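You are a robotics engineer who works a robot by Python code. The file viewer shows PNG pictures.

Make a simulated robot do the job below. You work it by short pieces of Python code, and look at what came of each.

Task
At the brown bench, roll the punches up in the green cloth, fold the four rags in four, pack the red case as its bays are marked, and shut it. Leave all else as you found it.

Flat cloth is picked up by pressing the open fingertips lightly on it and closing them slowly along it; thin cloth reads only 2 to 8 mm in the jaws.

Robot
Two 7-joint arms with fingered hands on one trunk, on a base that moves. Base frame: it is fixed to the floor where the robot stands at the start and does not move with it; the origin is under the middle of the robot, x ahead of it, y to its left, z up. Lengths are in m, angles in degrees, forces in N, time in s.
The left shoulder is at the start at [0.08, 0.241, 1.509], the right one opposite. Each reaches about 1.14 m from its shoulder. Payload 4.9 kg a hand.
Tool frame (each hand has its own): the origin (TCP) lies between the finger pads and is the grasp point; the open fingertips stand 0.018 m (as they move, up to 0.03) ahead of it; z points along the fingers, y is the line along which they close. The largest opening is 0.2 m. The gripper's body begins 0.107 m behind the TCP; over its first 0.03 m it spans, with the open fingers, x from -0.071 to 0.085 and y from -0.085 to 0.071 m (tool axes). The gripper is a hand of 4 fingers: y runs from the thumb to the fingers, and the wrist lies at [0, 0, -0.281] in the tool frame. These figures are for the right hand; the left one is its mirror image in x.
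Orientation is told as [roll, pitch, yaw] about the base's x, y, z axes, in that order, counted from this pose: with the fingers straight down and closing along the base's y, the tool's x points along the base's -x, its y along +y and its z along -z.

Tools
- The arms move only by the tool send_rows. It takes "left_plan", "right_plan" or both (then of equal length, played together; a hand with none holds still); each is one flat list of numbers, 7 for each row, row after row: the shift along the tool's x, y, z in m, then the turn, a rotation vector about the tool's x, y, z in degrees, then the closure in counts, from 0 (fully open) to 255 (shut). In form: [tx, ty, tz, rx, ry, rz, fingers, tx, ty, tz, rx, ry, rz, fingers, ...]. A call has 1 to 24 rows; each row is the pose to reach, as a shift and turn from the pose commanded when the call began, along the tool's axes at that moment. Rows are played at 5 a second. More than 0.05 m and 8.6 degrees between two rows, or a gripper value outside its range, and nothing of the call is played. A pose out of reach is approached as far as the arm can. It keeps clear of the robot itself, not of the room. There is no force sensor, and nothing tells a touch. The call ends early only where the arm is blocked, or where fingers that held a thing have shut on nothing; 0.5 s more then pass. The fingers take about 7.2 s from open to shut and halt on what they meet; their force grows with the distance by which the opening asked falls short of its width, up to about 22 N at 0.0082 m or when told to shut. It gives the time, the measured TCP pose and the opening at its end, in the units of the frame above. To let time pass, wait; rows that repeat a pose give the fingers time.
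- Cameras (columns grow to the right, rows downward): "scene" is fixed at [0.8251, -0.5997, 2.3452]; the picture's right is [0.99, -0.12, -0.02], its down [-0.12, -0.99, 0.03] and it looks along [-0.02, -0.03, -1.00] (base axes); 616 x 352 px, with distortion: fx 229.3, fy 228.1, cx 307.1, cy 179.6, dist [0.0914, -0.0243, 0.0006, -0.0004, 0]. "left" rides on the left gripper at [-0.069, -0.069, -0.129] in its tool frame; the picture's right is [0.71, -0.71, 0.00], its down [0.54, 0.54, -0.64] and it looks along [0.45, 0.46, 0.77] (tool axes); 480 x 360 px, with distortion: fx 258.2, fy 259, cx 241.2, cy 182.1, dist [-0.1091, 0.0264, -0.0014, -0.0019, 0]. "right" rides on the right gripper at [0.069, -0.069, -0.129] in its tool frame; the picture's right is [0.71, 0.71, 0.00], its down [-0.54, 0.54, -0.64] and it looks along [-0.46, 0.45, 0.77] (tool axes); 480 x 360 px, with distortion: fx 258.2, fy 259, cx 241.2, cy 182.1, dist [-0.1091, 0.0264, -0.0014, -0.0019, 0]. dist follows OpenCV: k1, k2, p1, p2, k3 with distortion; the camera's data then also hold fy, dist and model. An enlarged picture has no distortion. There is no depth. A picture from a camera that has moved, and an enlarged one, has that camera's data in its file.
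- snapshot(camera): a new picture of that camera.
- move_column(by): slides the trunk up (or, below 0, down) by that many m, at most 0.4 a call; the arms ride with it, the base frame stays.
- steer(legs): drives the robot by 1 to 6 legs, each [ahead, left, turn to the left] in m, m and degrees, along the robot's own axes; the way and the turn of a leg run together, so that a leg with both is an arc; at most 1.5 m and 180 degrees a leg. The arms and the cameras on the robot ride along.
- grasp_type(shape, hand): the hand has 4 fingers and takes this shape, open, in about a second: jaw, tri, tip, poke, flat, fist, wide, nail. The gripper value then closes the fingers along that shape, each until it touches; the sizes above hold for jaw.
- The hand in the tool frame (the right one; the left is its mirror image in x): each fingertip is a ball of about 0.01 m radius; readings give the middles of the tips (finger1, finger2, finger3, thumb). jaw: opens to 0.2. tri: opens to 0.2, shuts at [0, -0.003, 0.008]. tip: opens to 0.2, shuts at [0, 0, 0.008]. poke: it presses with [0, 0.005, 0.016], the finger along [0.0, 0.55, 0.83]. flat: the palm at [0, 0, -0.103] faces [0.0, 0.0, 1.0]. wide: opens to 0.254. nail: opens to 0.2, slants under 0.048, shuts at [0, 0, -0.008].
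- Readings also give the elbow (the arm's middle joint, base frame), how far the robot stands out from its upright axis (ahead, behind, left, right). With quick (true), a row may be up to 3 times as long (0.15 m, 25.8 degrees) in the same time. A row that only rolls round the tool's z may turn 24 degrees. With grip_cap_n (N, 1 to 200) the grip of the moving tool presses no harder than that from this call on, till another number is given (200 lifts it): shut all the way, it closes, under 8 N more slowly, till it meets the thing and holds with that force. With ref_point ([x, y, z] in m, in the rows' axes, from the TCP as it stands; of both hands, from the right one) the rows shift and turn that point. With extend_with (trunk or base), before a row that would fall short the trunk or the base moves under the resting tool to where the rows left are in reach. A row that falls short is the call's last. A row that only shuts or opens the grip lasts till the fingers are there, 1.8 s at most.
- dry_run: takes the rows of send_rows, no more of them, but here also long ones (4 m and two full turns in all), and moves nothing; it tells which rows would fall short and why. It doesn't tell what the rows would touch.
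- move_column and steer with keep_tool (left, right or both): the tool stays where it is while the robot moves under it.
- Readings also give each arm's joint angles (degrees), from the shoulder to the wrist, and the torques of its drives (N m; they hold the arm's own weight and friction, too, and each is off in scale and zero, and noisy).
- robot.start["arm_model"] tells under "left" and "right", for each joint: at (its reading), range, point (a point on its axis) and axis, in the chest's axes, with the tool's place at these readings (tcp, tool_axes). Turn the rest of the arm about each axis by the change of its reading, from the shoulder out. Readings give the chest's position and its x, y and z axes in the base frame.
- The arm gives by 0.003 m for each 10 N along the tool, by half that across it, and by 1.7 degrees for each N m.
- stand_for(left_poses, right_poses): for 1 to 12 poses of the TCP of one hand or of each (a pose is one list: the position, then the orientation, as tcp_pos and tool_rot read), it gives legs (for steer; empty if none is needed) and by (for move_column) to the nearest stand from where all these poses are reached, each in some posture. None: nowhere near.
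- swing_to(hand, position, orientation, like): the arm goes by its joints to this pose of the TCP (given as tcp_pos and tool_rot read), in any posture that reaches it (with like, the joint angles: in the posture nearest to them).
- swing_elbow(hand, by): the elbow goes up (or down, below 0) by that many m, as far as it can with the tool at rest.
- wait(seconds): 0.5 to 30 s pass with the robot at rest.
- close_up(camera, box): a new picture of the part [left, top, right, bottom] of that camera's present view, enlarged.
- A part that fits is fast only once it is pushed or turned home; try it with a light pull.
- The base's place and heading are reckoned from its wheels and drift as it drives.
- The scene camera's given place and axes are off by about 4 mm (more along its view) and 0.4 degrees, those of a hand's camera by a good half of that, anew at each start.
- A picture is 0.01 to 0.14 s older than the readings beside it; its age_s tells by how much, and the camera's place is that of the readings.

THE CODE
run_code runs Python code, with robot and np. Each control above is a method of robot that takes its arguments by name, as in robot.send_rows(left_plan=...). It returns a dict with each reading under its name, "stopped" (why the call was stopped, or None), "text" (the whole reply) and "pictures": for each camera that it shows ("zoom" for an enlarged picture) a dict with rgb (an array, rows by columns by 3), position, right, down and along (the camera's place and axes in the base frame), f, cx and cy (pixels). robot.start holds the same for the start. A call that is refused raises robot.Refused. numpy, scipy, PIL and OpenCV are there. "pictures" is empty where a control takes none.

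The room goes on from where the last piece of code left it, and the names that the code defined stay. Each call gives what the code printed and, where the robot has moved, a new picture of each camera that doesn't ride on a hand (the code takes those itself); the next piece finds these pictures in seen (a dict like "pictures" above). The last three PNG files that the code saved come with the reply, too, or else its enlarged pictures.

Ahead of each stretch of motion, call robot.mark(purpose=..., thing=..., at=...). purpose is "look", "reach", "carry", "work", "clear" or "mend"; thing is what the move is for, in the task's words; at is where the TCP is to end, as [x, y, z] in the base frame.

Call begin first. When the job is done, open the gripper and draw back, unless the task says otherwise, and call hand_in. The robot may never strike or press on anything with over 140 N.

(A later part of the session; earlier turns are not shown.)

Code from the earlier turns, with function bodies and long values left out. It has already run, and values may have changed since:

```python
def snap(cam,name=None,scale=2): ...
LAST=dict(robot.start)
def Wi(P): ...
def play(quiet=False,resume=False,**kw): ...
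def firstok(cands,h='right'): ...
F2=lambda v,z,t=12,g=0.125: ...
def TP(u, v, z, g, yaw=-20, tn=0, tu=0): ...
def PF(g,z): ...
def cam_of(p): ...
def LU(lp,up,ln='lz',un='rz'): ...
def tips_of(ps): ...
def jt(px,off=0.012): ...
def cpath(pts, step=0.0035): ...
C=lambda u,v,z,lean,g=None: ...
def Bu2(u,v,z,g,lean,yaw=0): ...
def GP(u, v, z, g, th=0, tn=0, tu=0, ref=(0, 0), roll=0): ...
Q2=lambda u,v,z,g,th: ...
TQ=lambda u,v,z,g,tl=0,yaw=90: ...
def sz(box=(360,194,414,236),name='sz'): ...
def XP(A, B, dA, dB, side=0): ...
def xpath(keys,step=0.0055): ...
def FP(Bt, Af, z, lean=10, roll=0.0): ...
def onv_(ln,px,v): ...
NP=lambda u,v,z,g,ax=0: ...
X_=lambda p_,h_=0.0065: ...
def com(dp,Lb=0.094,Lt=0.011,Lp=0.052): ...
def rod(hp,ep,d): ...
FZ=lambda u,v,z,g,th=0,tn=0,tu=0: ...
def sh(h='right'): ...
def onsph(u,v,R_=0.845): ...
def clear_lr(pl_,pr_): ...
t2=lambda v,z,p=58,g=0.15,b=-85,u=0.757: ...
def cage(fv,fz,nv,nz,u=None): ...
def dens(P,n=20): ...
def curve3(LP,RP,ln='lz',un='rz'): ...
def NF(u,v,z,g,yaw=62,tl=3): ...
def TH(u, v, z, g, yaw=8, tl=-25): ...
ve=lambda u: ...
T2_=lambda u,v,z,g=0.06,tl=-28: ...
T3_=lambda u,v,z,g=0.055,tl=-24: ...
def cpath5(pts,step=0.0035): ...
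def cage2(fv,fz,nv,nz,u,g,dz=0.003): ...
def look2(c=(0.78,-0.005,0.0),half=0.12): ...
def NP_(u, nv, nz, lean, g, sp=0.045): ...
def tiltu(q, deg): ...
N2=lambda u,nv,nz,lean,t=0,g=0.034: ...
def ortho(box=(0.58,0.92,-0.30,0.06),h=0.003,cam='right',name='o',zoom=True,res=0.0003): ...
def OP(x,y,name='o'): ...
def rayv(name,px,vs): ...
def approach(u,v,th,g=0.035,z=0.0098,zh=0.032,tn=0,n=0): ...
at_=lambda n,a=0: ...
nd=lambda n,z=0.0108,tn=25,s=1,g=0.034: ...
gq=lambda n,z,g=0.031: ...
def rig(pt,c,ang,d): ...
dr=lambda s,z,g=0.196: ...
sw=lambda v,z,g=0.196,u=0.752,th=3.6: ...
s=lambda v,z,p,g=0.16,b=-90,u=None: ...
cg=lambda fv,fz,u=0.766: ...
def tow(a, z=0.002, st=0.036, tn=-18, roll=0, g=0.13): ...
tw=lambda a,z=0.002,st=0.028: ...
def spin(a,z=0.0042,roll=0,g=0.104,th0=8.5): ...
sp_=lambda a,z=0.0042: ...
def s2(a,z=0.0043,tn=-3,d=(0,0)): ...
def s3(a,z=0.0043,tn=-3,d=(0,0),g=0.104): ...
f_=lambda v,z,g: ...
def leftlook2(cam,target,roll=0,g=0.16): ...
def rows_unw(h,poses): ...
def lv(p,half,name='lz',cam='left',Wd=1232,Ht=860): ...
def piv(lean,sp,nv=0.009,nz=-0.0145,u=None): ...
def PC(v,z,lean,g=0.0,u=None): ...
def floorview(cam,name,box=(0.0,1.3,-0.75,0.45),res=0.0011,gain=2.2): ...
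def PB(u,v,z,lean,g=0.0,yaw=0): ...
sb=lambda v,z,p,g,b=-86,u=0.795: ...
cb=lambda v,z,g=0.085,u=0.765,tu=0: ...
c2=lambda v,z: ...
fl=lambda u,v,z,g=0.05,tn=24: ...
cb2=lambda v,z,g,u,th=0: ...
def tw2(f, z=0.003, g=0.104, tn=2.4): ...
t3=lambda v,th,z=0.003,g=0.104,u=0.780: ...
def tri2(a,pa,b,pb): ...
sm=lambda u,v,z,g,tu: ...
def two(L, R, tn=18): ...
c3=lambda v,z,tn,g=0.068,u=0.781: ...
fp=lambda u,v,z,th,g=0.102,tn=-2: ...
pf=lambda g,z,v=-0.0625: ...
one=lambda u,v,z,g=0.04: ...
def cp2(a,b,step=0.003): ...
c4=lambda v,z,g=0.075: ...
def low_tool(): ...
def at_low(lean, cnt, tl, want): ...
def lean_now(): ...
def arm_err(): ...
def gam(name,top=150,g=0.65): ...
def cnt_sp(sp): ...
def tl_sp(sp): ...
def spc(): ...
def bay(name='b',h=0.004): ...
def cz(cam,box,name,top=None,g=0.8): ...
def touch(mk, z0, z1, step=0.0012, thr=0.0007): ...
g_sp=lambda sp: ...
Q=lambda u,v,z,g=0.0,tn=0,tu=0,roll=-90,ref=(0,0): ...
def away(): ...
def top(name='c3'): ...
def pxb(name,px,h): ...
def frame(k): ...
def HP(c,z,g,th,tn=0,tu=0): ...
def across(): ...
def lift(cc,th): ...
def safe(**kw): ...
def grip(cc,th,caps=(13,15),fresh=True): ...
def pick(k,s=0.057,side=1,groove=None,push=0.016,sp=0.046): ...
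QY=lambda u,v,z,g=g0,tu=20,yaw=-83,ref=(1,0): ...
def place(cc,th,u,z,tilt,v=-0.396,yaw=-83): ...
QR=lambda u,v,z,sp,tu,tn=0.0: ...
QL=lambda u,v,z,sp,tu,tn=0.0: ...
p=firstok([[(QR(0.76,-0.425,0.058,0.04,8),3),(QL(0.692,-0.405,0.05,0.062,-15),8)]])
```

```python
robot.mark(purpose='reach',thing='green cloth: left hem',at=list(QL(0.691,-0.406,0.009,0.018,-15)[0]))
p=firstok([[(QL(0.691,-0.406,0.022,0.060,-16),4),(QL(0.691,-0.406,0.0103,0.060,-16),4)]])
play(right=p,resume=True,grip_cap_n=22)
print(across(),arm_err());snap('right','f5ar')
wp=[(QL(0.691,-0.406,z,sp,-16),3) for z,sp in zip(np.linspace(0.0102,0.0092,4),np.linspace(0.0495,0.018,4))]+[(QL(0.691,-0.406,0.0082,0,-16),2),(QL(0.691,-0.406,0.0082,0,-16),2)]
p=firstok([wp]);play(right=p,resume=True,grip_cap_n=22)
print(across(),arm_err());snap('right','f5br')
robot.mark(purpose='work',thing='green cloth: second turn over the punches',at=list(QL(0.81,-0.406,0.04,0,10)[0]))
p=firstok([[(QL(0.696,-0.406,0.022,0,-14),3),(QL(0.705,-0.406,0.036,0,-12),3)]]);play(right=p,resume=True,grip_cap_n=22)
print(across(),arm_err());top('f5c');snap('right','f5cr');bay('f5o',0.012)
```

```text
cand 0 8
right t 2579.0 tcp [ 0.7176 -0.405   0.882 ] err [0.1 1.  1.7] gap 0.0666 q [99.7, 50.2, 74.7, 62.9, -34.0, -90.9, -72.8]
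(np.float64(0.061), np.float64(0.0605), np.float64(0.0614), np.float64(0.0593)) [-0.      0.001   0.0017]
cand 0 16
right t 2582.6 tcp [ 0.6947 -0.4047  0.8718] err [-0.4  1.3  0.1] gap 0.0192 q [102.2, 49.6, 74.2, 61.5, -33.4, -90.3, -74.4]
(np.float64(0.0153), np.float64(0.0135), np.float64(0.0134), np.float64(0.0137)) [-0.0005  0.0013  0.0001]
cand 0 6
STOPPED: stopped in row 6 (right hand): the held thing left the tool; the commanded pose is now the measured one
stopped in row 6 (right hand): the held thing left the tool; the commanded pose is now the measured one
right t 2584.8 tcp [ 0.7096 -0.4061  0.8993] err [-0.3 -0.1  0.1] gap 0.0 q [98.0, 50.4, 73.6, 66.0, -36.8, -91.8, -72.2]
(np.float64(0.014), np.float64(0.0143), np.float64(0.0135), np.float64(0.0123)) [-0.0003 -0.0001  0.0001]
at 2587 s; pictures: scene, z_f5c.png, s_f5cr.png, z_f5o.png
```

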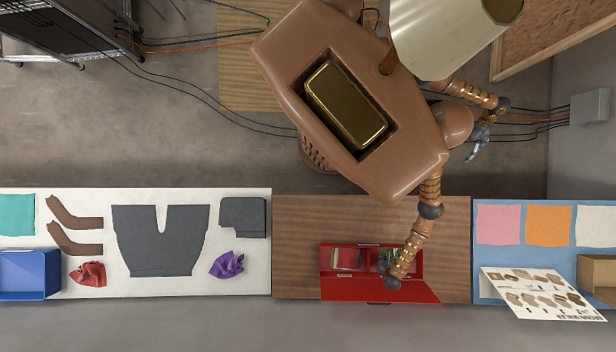

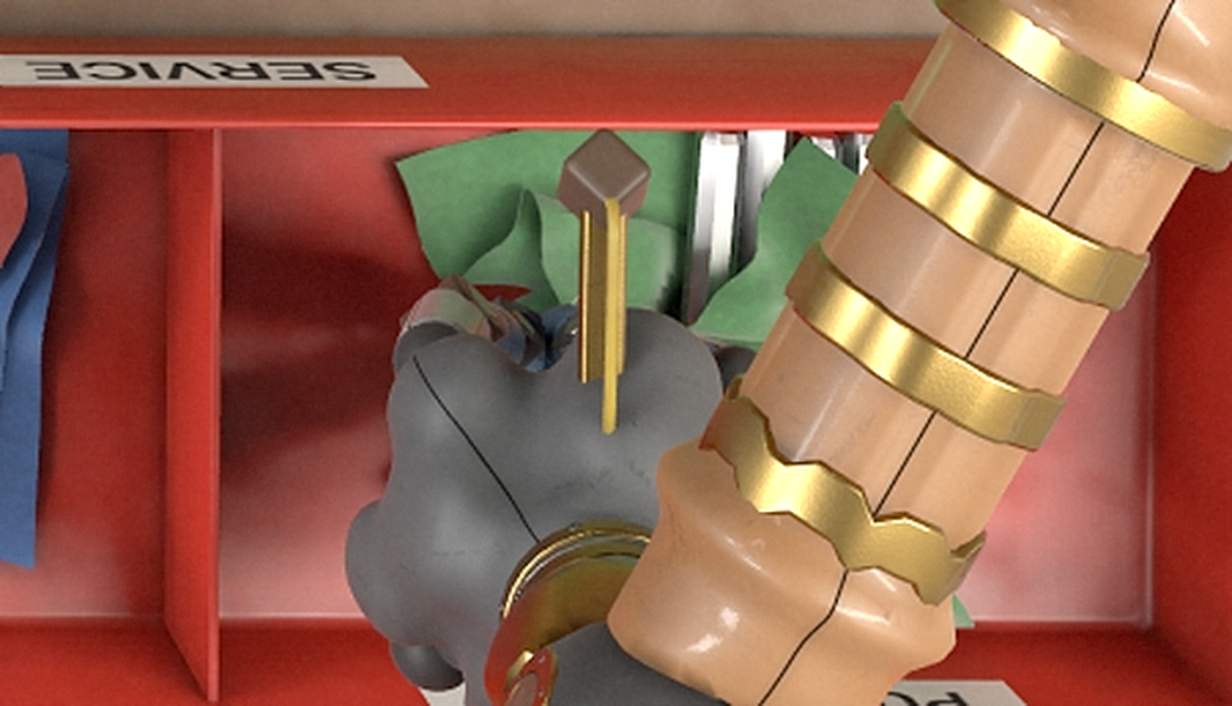

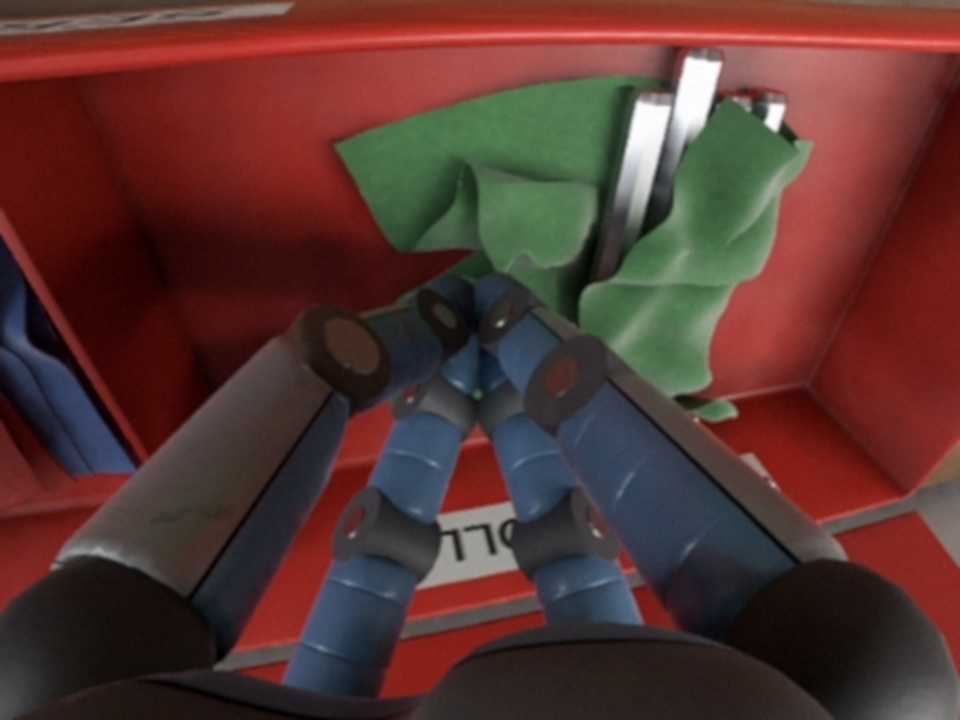

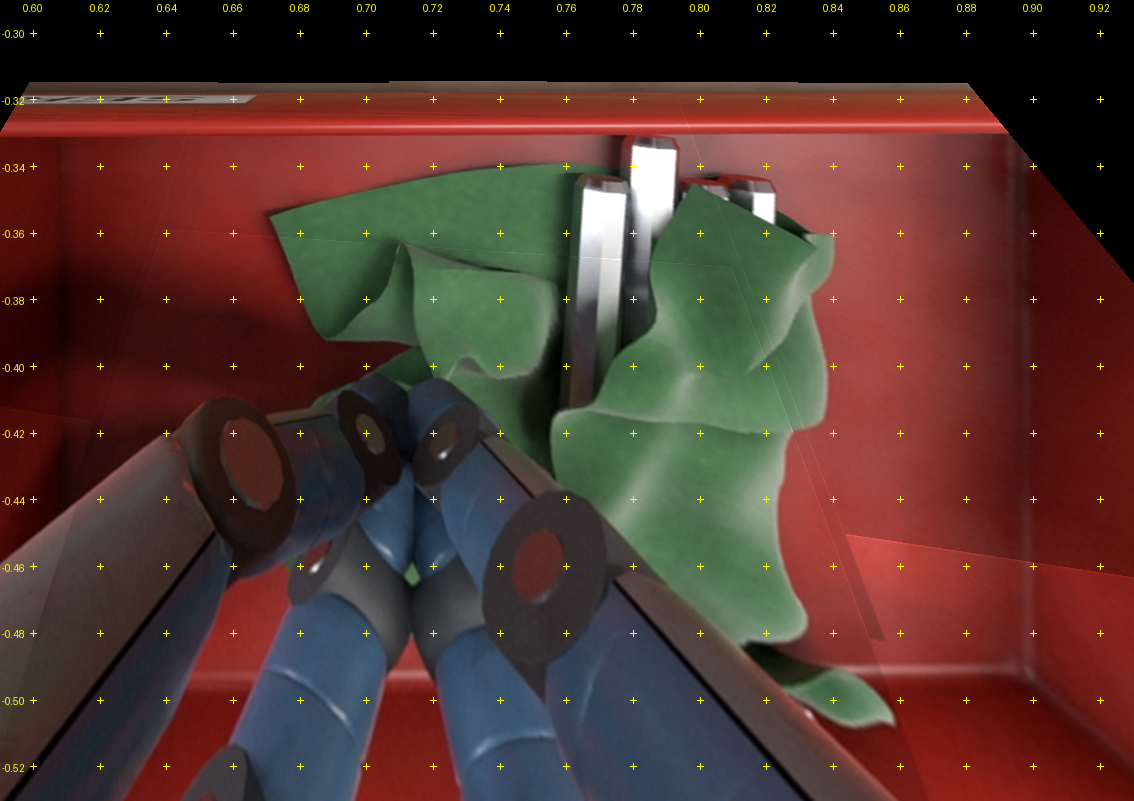

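View /workdir/runs/start0/s_f5ar.png

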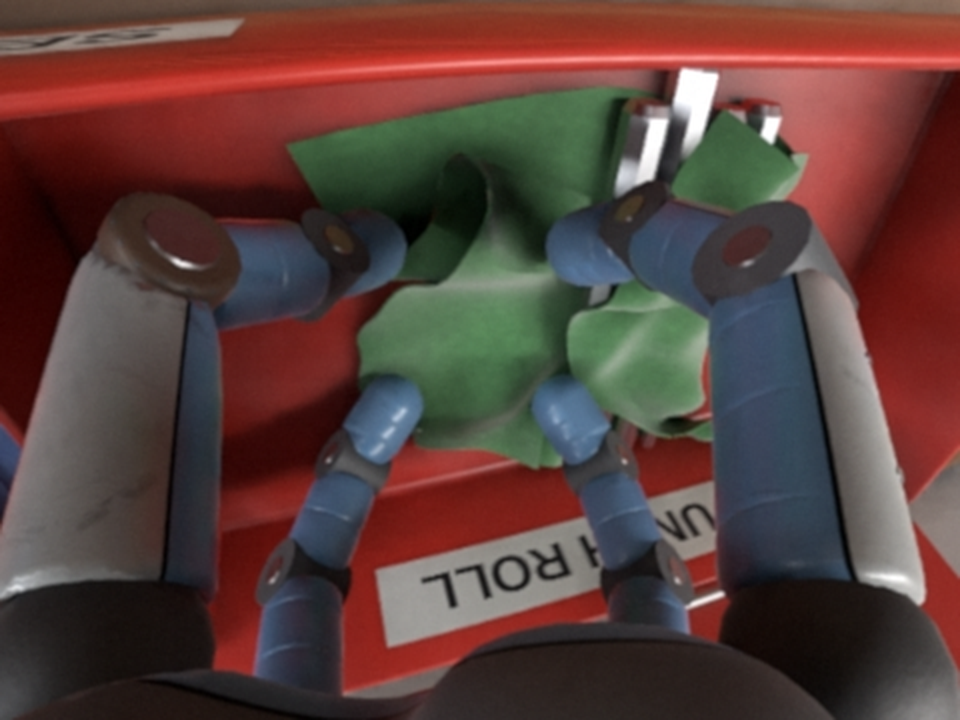

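View /workdir/runs/start0/s_f5br.png

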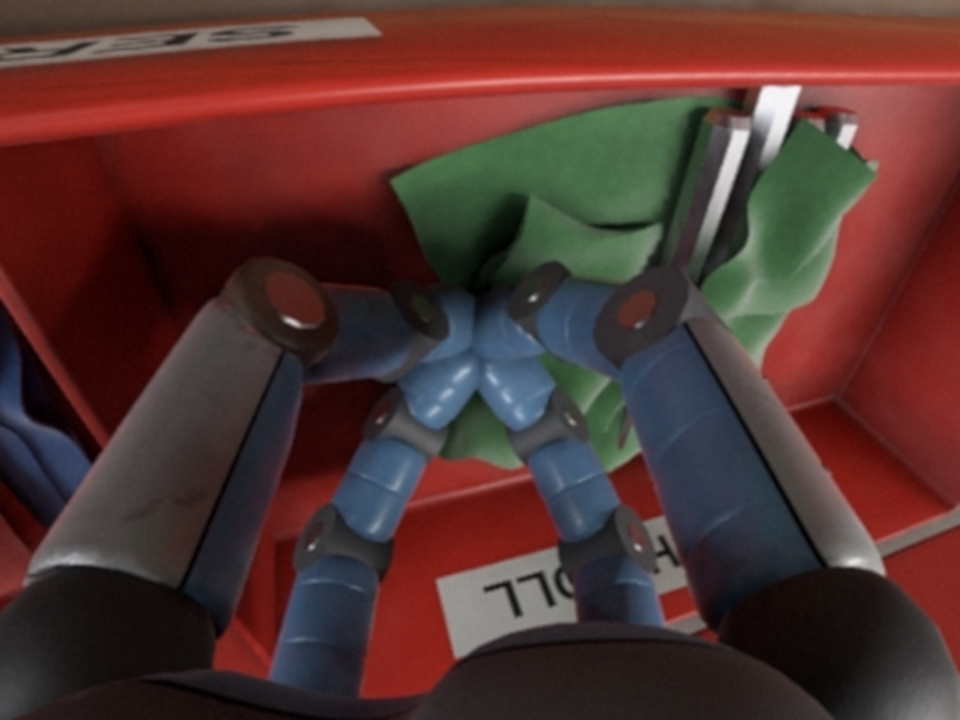

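```python
robot.mark(purpose='mend',thing='green cloth: left hem, find a new hold',at=list(Q(0.80,-0.40,0.12,0.09,5,12)[0]))
p=firstok([[(QL(0.708,-0.406,0.055,0.03,-10),5),(QL(0.70,-0.406,0.075,0.075,0),8)]]);play(right=p,resume=True,grip_cap_n=22)
snap('right','f6ar');ortho((0.64,0.86,-0.52,-0.32),0.005,'right','f6a',res=0.0002)
P6a=robot.snapshot(camera='right')['pictures']['right']
away()
top('f6b');ortho((0.64,0.86,-0.52,-0.32),0.005,'right','f6o',res=0.0002)
```

```text
cand 0 13
right t 2590.8 tcp [ 0.7368 -0.4065  0.937 ] err [-0.7 -0.4  0. ] gap 0.0834 q [91.8, 50.2, 67.7, 69.1, -45.1, -92.6, -64.2]
cand 0 11
at 2594 s; pictures: scene, z_f6a.png, z_f6b.png, z_f6o.png
```

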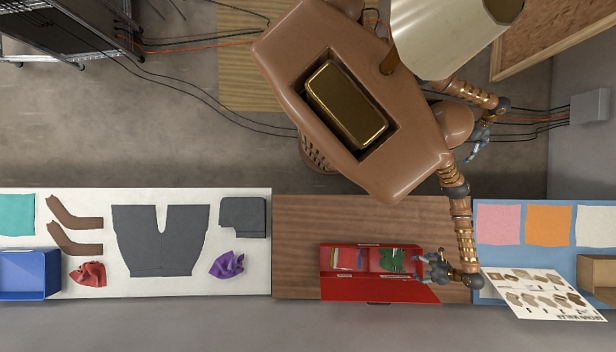

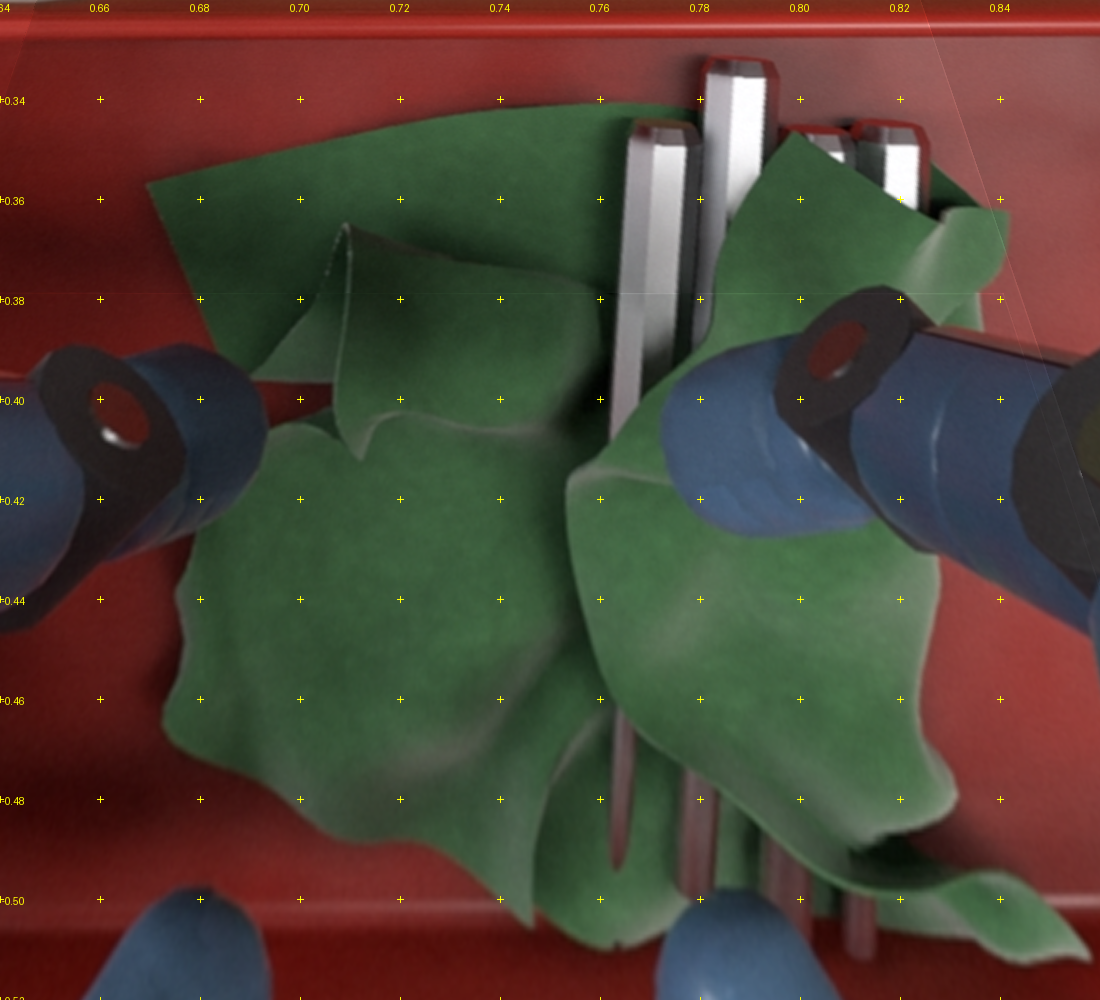

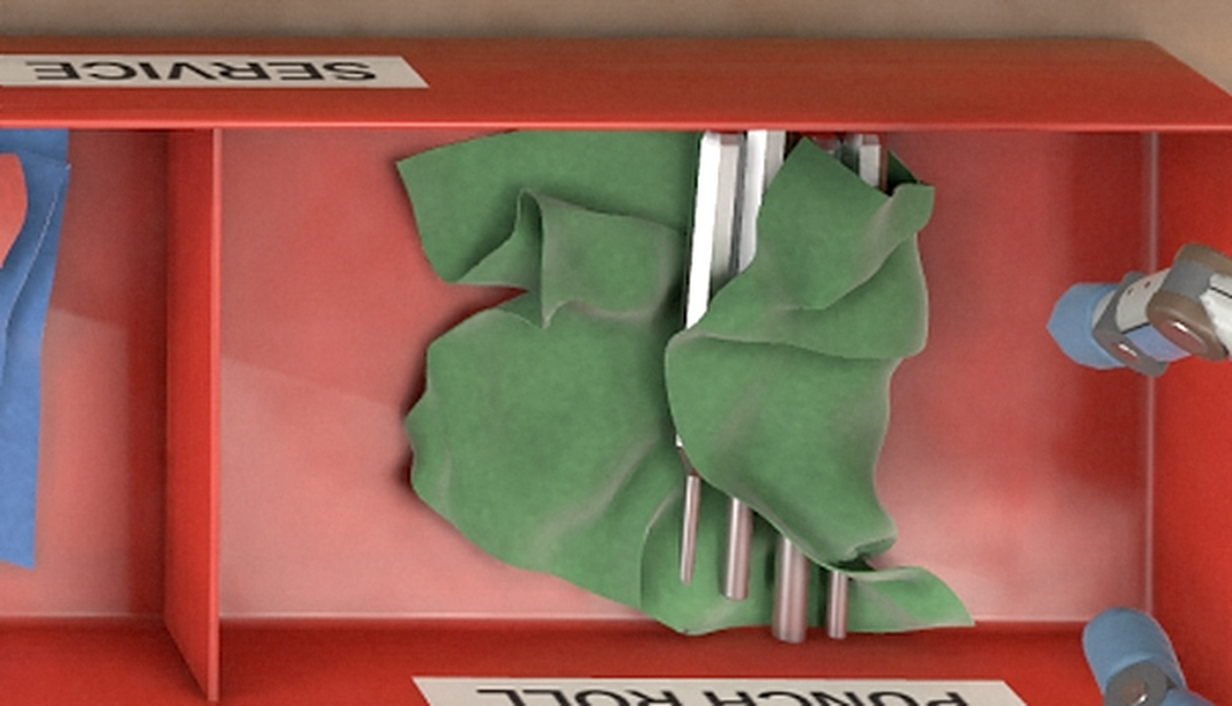

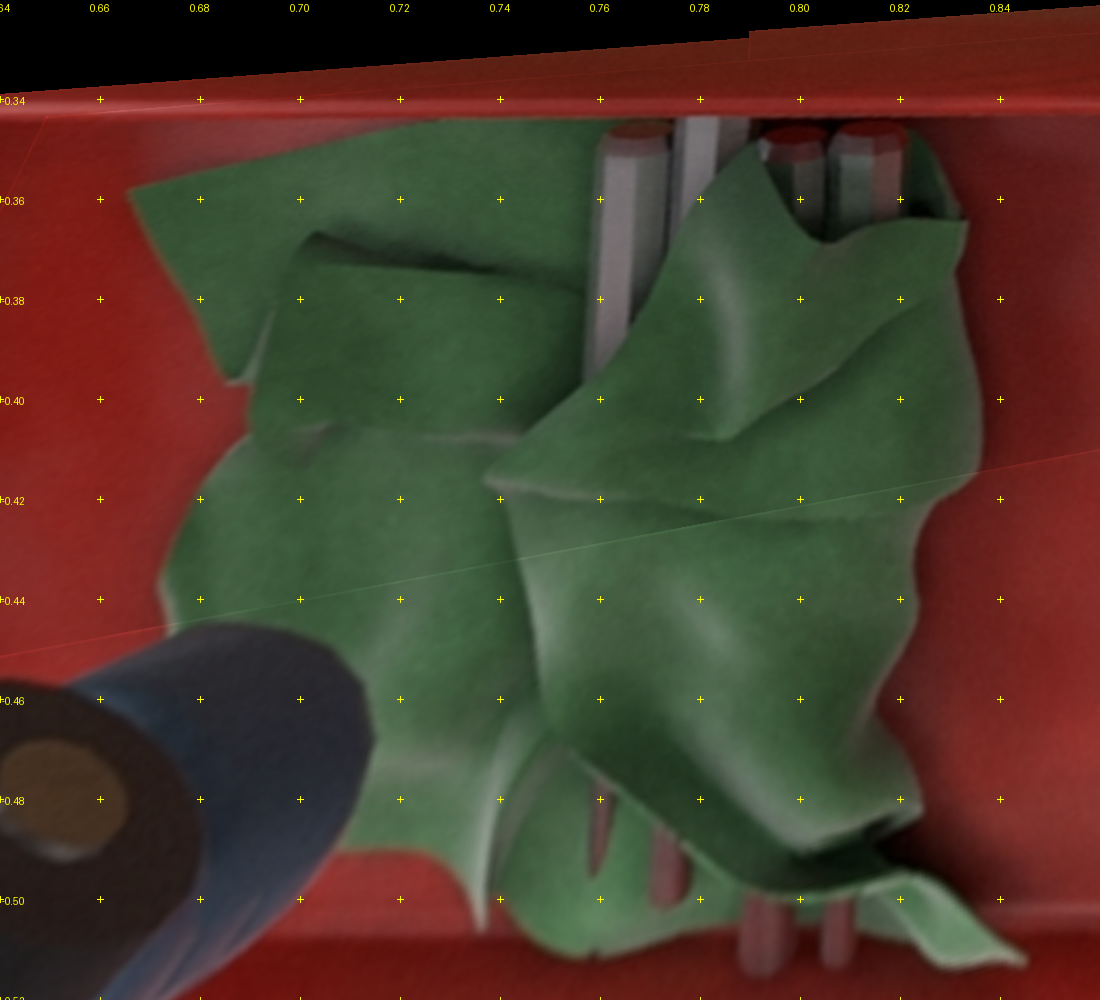

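```python
def tz():return [Wi(np.array(t)).round(4).tolist() for t in LAST['right_fingertips']]
robot.mark(purpose='work',thing='green cloth: raise the left flap for the second turn',at=list(QL(0.742,-0.405,0.0105,0.072,-33,1.5)[0]))
c=[]
for t1,t2 in[(-24,-34),(-22,-30),(-20,-26)]:
    c.append([(QL(0.70,-0.405,0.09,0.072,-8),8),(QL(0.686,-0.405,0.03,0.072,t1,1.5),6),(QL(0.686,-0.405,0.0098,0.072,t1,1.5),5),(QL(0.714,-0.405,0.0100,0.072,(t1+t2)/2-2,1.5),7),(QL(0.742,-0.405,0.0108,0.072,t2,1.5),7)])
p=firstok(c)
play(right=p[:-14],resume=True,grip_cap_n=22);print(tz(),arm_err());snap('right','f7ar')
play(right=p[-14:-7],resume=True);print(tz(),arm_err());snap('right','f7br')
play(right=p[-7:],resume=True);print(tz(),arm_err());top('f7c');snap('right','f7cr')
```

```text
cand 0 33
right t 2597.9 tcp [ 0.7154 -0.4044  0.8879] err [-0.2  0.4  2.2] gap 0.0822 q [102.0, 50.6, 77.4, 63.3, -28.4, -93.8, -76.3]
[[-0.6172, 0.651, 0.0076], [-0.6737, 0.695, 0.0086], [-0.7191, 0.638, 0.008], [-0.6616, 0.5943, 0.0081]] [-0.0002  0.0004  0.0022]
right t 2599.8 tcp [ 0.7374 -0.4048  0.8921] err [-3.3  0.4  2.7] gap 0.0813 q [102.8, 52.1, 80.8, 61.7, -26.1, -95.4, -78.0]
[[-0.6172, 0.651, 0.0076], [-0.6737, 0.695, 0.0086], [-0.7191, 0.638, 0.008], [-0.6614, 0.5938, 0.0087]] [-0.0033  0.      0.0027]
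right t 2601.5 tcp [ 0.7655 -0.4053  0.8937] err [-2.  -0.3  2.1] gap 0.0825 q [101.7, 52.3, 81.9, 61.0, -23.9, -95.6, -77.6]
[[-0.6172, 0.651, 0.0076], [-0.6737, 0.695, 0.0086], [-0.7191, 0.638, 0.008], [-0.6614, 0.5938, 0.0087]] [-0.0019 -0.0005  0.0021]
at 2602 s; pictures: scene, s_f7br.png, z_f7c.png, s_f7cr.png
```

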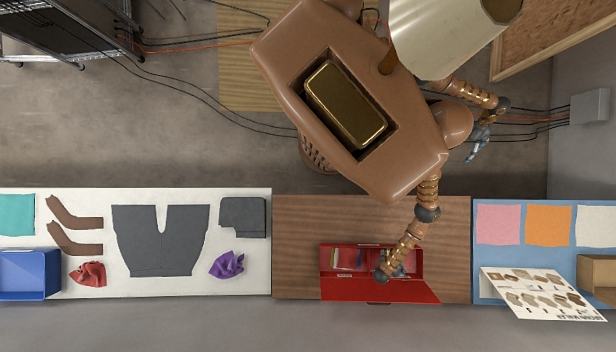

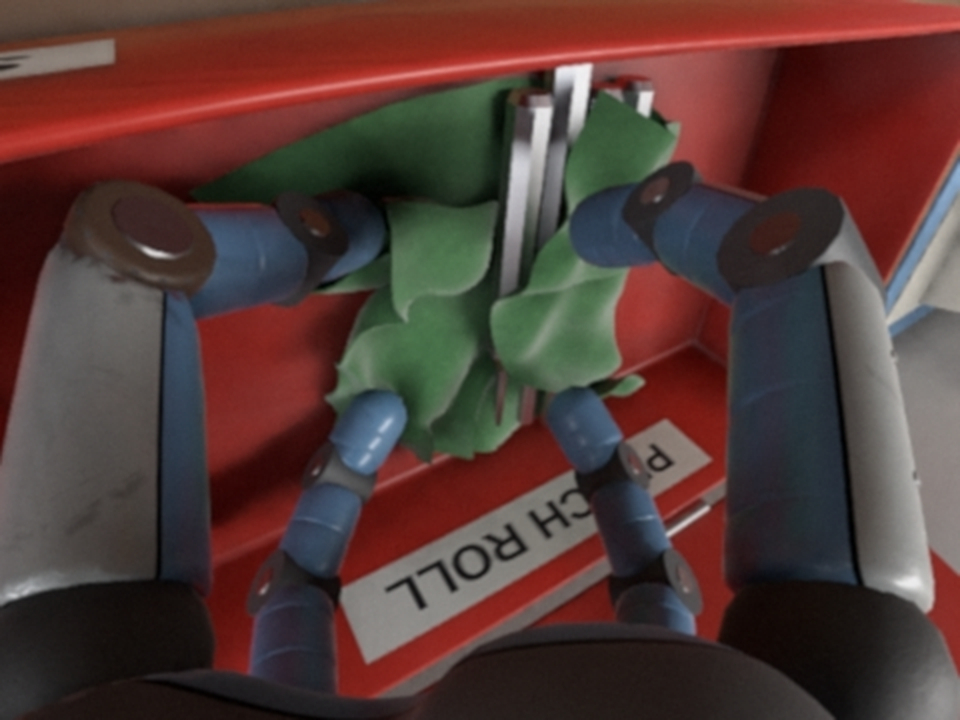

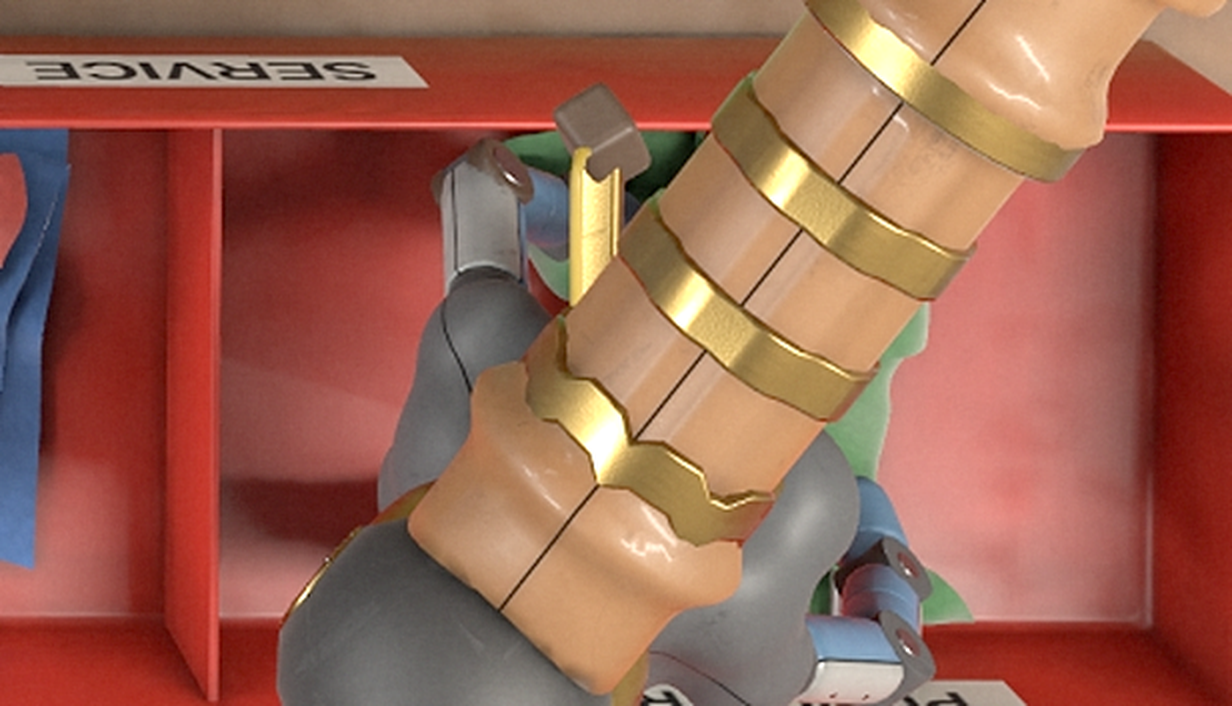

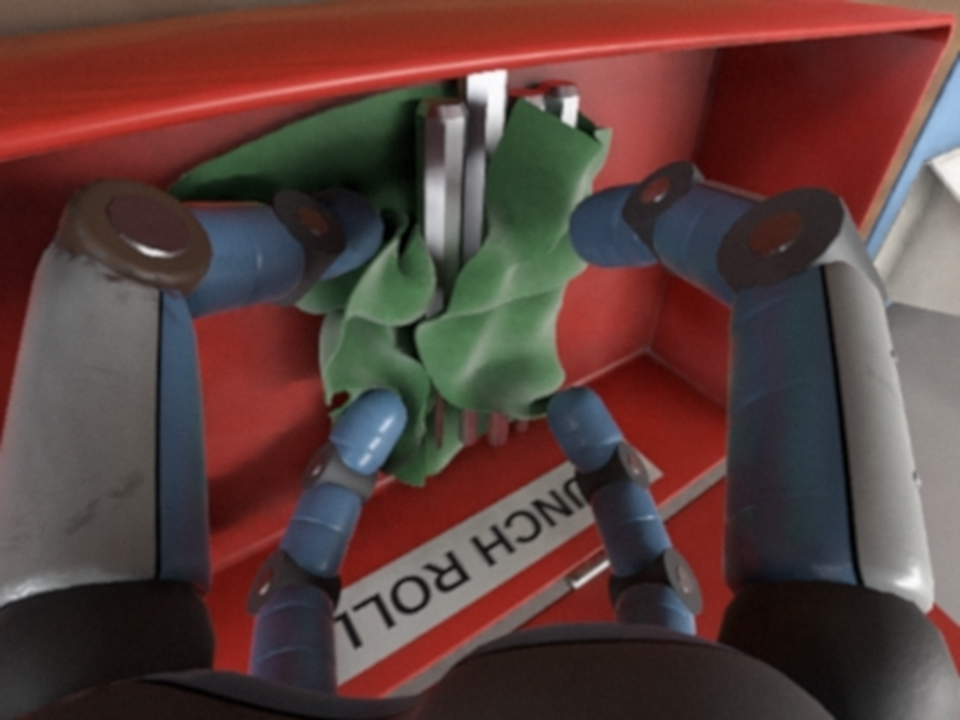

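```python
robot.mark(purpose='reach',thing='green cloth: raised left flap',at=list(QL(0.729,-0.417,0.009,0,-32)[0]))
wp=[(QL(u,v,z,sp,-34,1.0),3) for u,v,z,sp in zip(np.linspace(0.737,0.729,4),np.linspace(-0.408,-0.417,4),np.linspace(0.0112,0.0102,4),np.linspace(0.058,0.018,4))]+[(QL(0.729,-0.417,0.0092,0,-34,1),2),(QL(0.729,-0.417,0.0092,0,-34,1),2)]
p=firstok([wp]);play(right=p,resume=True,grip_cap_n=22)
print(across(),arm_err());snap('right','f8ar')
robot.mark(purpose='work',thing='green cloth: second turn over the punches',at=list(QL(0.81,-0.417,0.04,0,10)[0]))
p=firstok([[(QL(0.727,-0.417,0.024,0,-30),3),(QL(0.733,-0.417,0.038,0,-22),3)]]);play(right=p,resume=True,grip_cap_n=22)
print(across(),arm_err());snap('right','f8br')
p=firstok([[(QL(0.750,-0.417,0.050,0,-8),4),(QL(0.765,-0.417,0.053,0,5),4)]]);play(right=p,resume=True,grip_cap_n=22)
print(across(),arm_err());top('f8c');snap('right','f8cr')
```

```text
['right hand would fall short: row 10, 11, 12, 13, 14, 15, 16 (row 10: joint 1 at its end (1 is at the shoulder); short by 0.005 m and 0.0 degrees; anot'] right hand would fall short: row 10, 11, 12, 13, 14, 15, 16 (row 10: joint 1 at its end (1 is at the shoulder); short by 0.005 m and 0.0 degrees; another posture of the arm reaches the last pose; with extend_with the robot looks for a place from which the rows are in reach)
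Traceback (most recent call last):
  File "code953", line 3, in <module>
    p=firstok([wp]);play(right=p,resume=True,grip_cap_n=22)
                    ~~~~^^^^^^^^^^^^^^^^^^^^^^^^^^^^^^^^^^^
  File "code155", line 3, in play
    plans={h:list(kw.pop(h)) for h in('left','right') if h in kw}
             ~~~~^^^^^^^^^^^
TypeError: 'NoneType' object is not iterable
at 2602 s; pictures: scene
```

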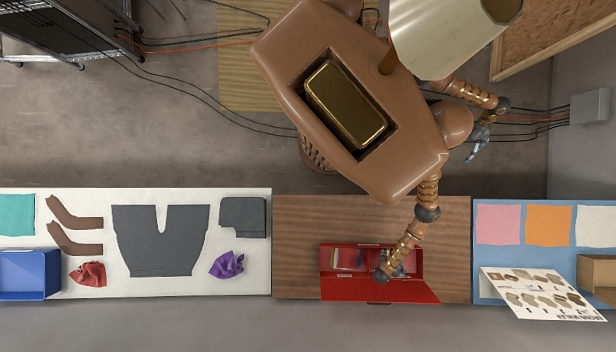

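```python
robot.mark(purpose='reach',thing='green cloth: raised left flap',at=list(QL(0.729,-0.417,0.009,0,-22)[0]))
def cand(te):
    return [(QL(u,v,z,sp,t,1.0),3) for u,v,z,sp,t in zip(np.linspace(0.737,0.729,4),np.linspace(-0.408,-0.417,4),np.linspace(0.0112,0.0102,4),np.linspace(0.058,0.018,4),[-33,(-33*2+te)/3,(-33+2*te)/3,te])]+[(QL(0.729,-0.417,0.0092,0,te,1),2),(QL(0.729,-0.417,0.0092,0,te,1),2)]
for te in(-24,-19,-14,-9):
    p=firstok([cand(te)])
    if p:break
print(te)
play(right=p,resume=True,grip_cap_n=22)
print(across(),arm_err());snap('right','f8ar')
robot.mark(purpose='work',thing='green cloth: second turn over the punches',at=list(QL(0.81,-0.417,0.04,0,10)[0]))
p=firstok([[(QL(0.728,-0.417,0.024,0,te+k),3),(QL(0.734,-0.417,0.038,0,te+2*k),3)] for k in(4,7)]);play(right=p,resume=True,grip_cap_n=22)
print(across(),arm_err());snap('right','f8br')
if max(across())>0.0148:
    p=firstok([[(QL(0.750,-0.417,0.050,0,-3),4),(QL(0.765,-0.417,0.053,0,8),4)]]);play(right=p,resume=True,grip_cap_n=22)
    print(across(),arm_err())
top('f8c');snap('right','f8cr')
```

```text
cand 0 16
-24
right t 2604.8 tcp [ 0.7331 -0.4166  0.8743] err [1.2 0.1 1.1] gap 0.0288 q [103.5, 51.3, 76.6, 57.9, -28.8, -90.6, -74.8]
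(np.float64(0.0192), np.float64(0.015), np.float64(0.0152), np.float64(0.0193)) [0.0012 0.0002 0.0011]
cand 0 6
right t 2606.5 tcp [ 0.7383 -0.417   0.9012] err [-0.  -0.  -0.3] gap 0.0264 q [98.7, 52.0, 74.3, 62.9, -34.8, -91.6, -71.2]
(np.float64(0.0188), np.float64(0.015), np.float64(0.0153), np.float64(0.02)) [-0.     -0.     -0.0003]
cand 0 8
right t 2608.5 tcp [ 0.7732 -0.4172  0.9136] err [ 0.4 -0.3 -0.4] gap 0.0264 q [91.1, 50.4, 63.5, 60.0, -51.1, -87.1, -54.0]
(np.float64(0.0188), np.float64(0.0137), np.float64(0.014), np.float64(0.02)) [ 0.0005 -0.0002 -0.0004]
at 2609 s; pictures: scene, s_f8br.png, z_f8c.png, s_f8cr.png
```

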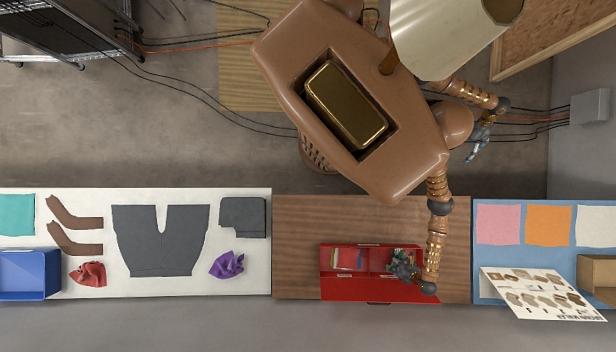

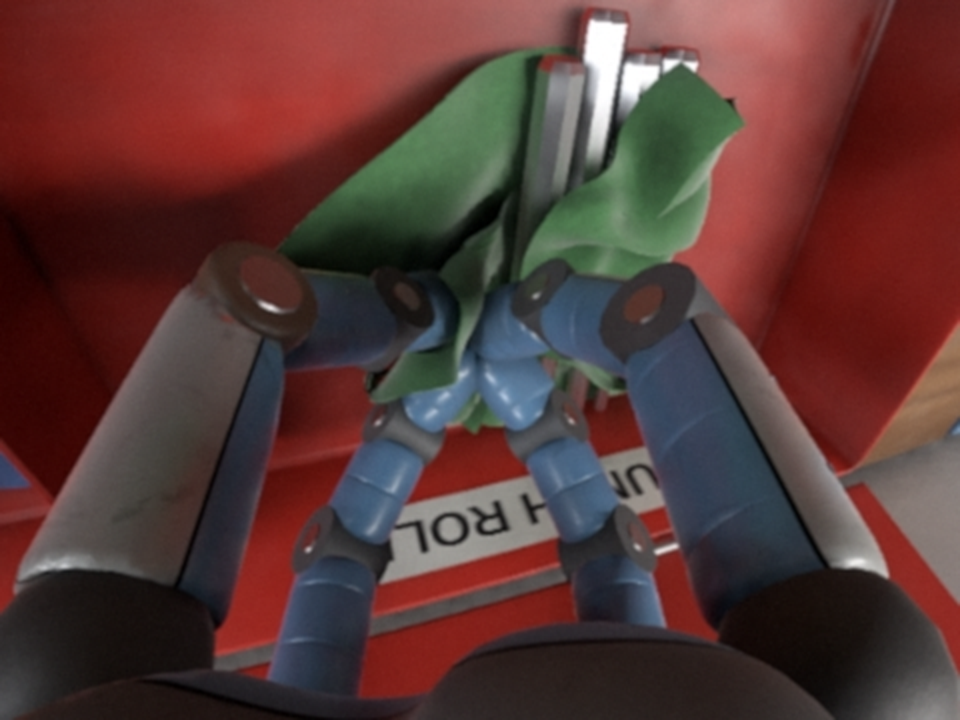

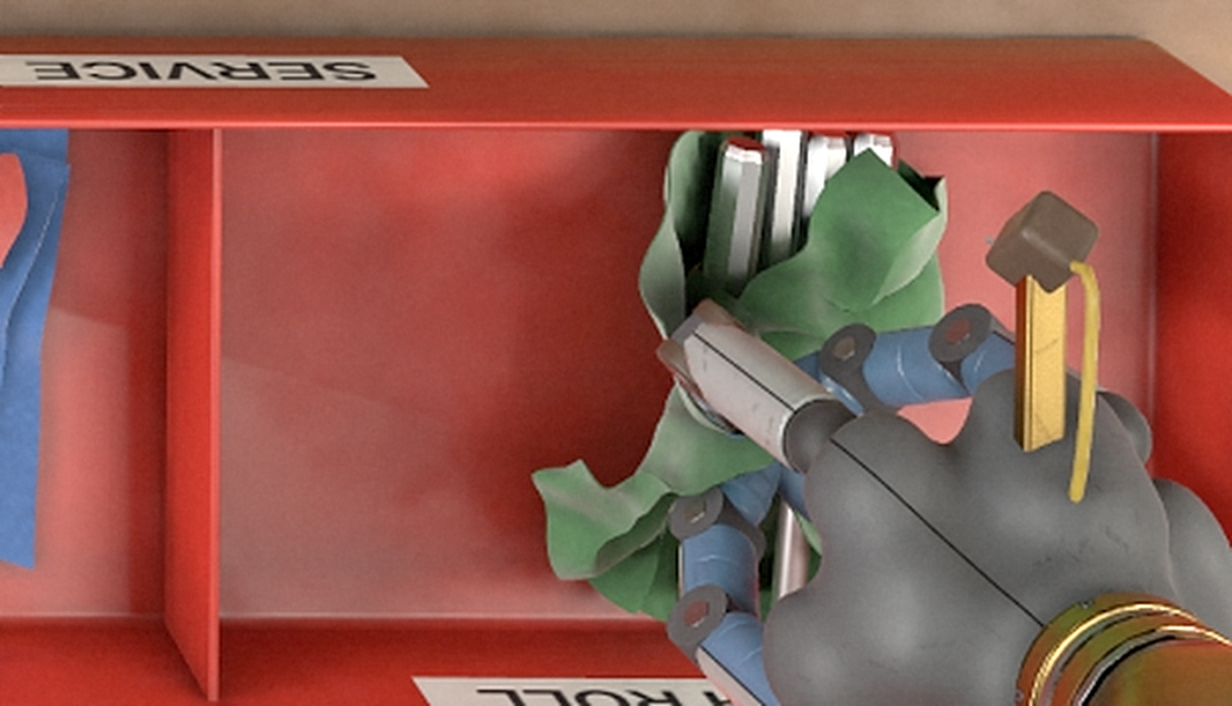

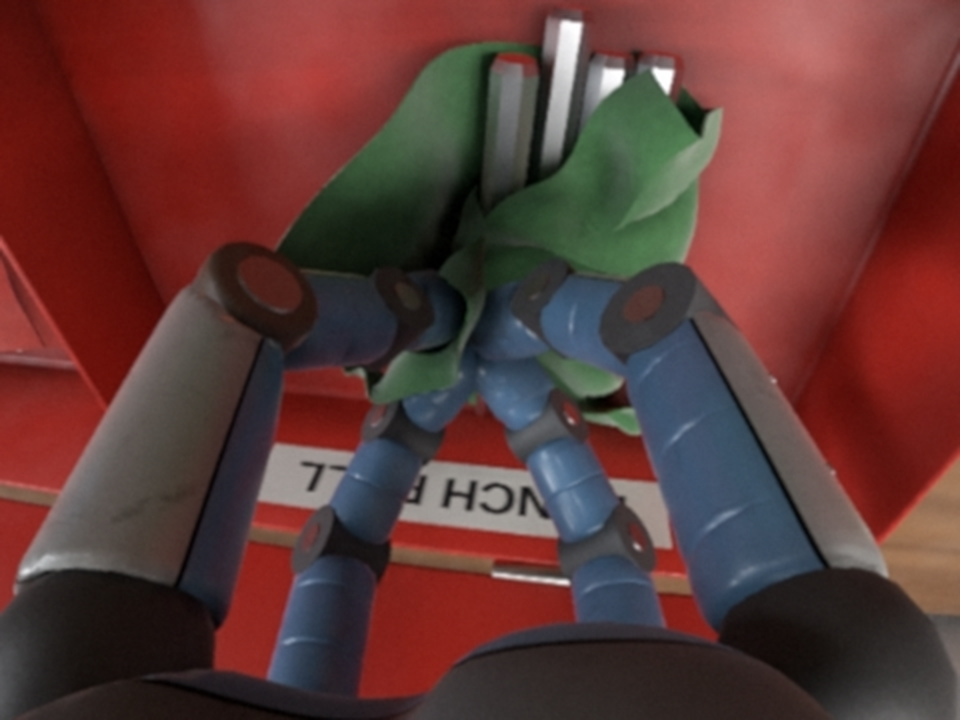

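```python
robot.mark(purpose='work',thing='green cloth: second turn over the punches',at=list(QL(0.82,-0.417,0.04,0,20)[0]))
p=firstok([[(QL(0.783,-0.416,0.053,0,12),4),(QL(0.798,-0.415,0.050,0,16),4)]]);play(right=p,resume=True,grip_cap_n=22)
print(across(),arm_err());top('f9a');snap('right','f9ar')
p=firstok([[(QL(0.810,-0.414,0.046,0,18),3),(QL(0.820,-0.413,0.041,0,20),3)]]);play(right=p,resume=True,grip_cap_n=22)
print(across(),arm_err());top('f9b');snap('right','f9br')
```

```text
cand 0 8
right t 2610.8 tcp [ 0.8067 -0.4155  0.9096] err [ 0.  -0.5 -0.2] gap 0.0264 q [90.5, 51.4, 59.0, 51.8, -57.8, -86.1, -44.3]
(np.float64(0.0188), np.float64(0.0137), np.float64(0.014), np.float64(0.02)) [ 0.0001 -0.0005 -0.0002]
cand 0 6
right t 2612.8 tcp [ 0.8294 -0.4137  0.9003] err [ 0.3 -0.7  0.1] gap 0.0258 q [90.9, 52.3, 56.4, 45.0, -61.3, -84.8, -37.5]
(np.float64(0.0188), np.float64(0.0151), np.float64(0.0154), np.float64(0.02)) [ 0.0003 -0.0007  0.0001]
at 2613 s; pictures: scene, s_f9ar.png, z_f9b.png, s_f9br.png
```

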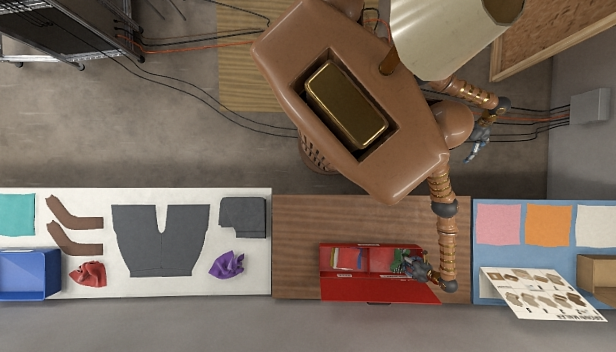

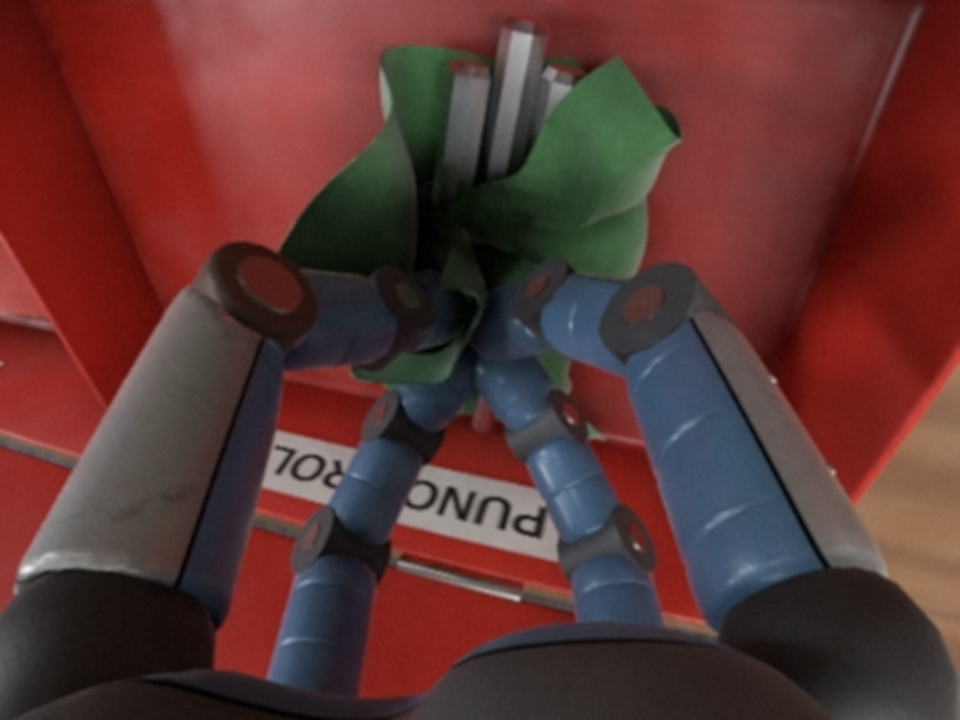

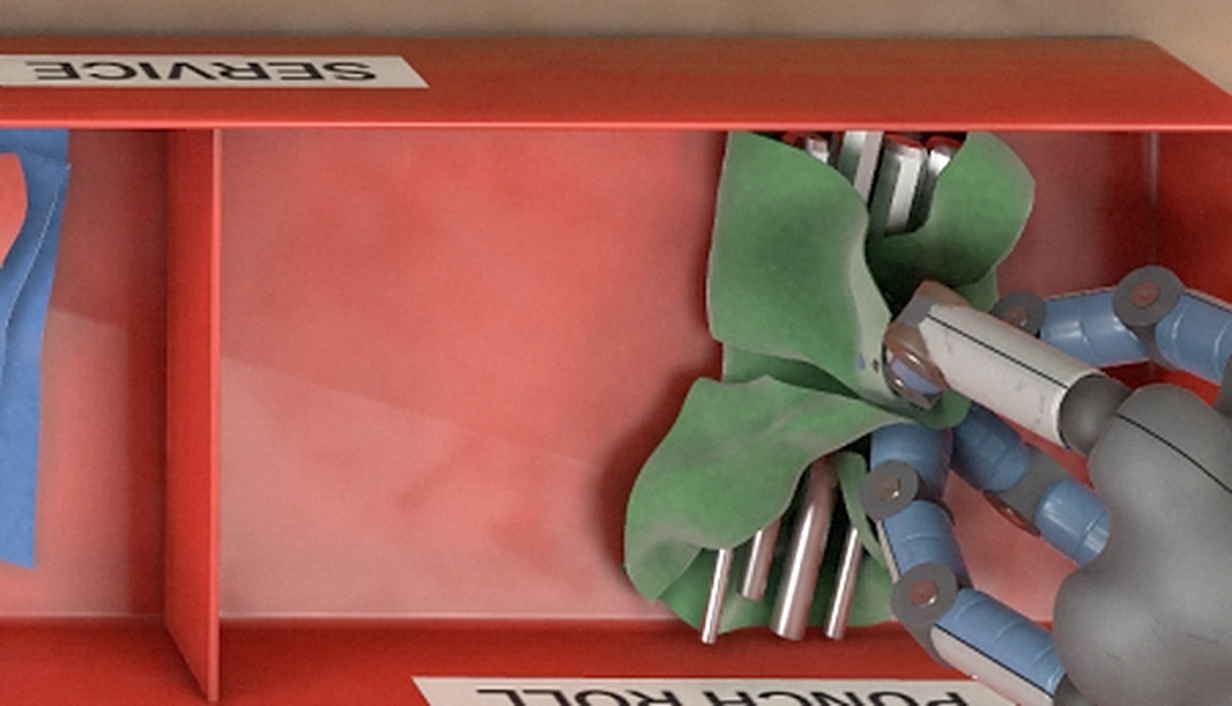

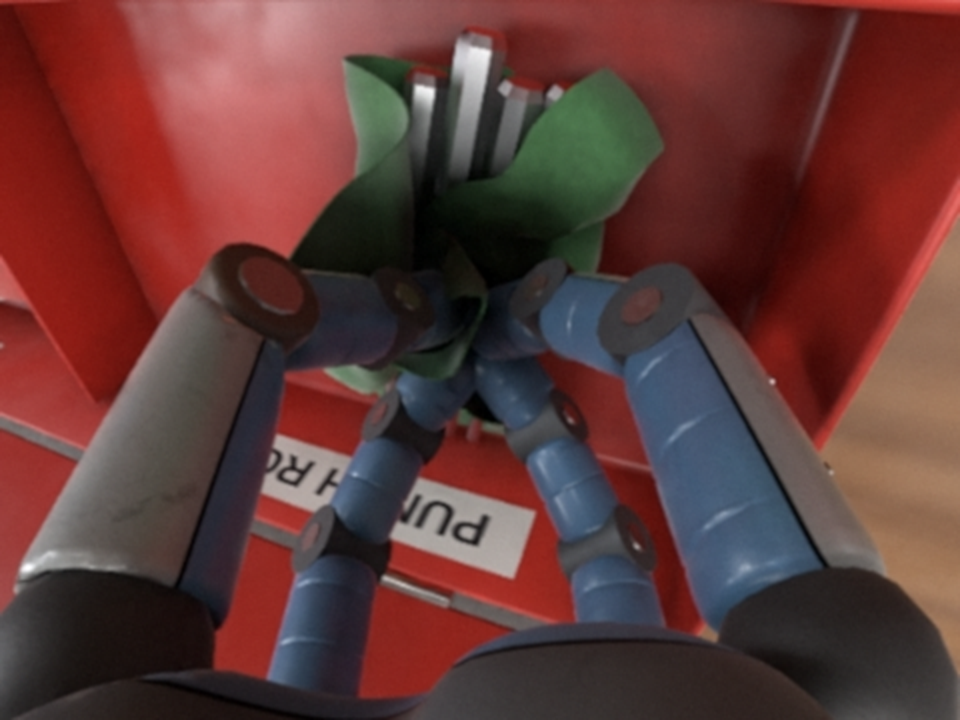

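```python
robot.mark(purpose='clear',thing='green cloth',at=list(Q(0.865,-0.385,0.16,0.1,10,20)[0]))
p=firstok([[(QL(0.824,-0.413,0.036,0,12),3),(QL(0.826,-0.413,0.037,0.024,4),4),(QL(0.829,-0.413,0.042,0.034,-2),4),(QL(0.836,-0.413,0.065,0.036,-2),4),(QL(0.836,-0.41,0.10,0.04,0),3),(Q(0.86,-0.40,0.14,0.07,5,10),4),(Q(0.865,-0.385,0.16,0.1,10,20),5)]]);play(right=p,resume=True,grip_cap_n=22)
top('g1b');snap('right','g1r');ortho((0.70,0.92,-0.52,-0.32),0.015,'right','g1o',res=0.0002)
```

```text
cand 0 27
right t 2619.4 tcp [ 0.8676 -0.3838  1.0218] err [-0.2 -0.2  0.4] gap 0.0996 q [74.1, 48.5, 57.5, 75.2, -60.0, -92.2, -47.8]
at 2619 s; pictures: scene, z_g1b.png, s_g1r.png, z_g1o.png
```

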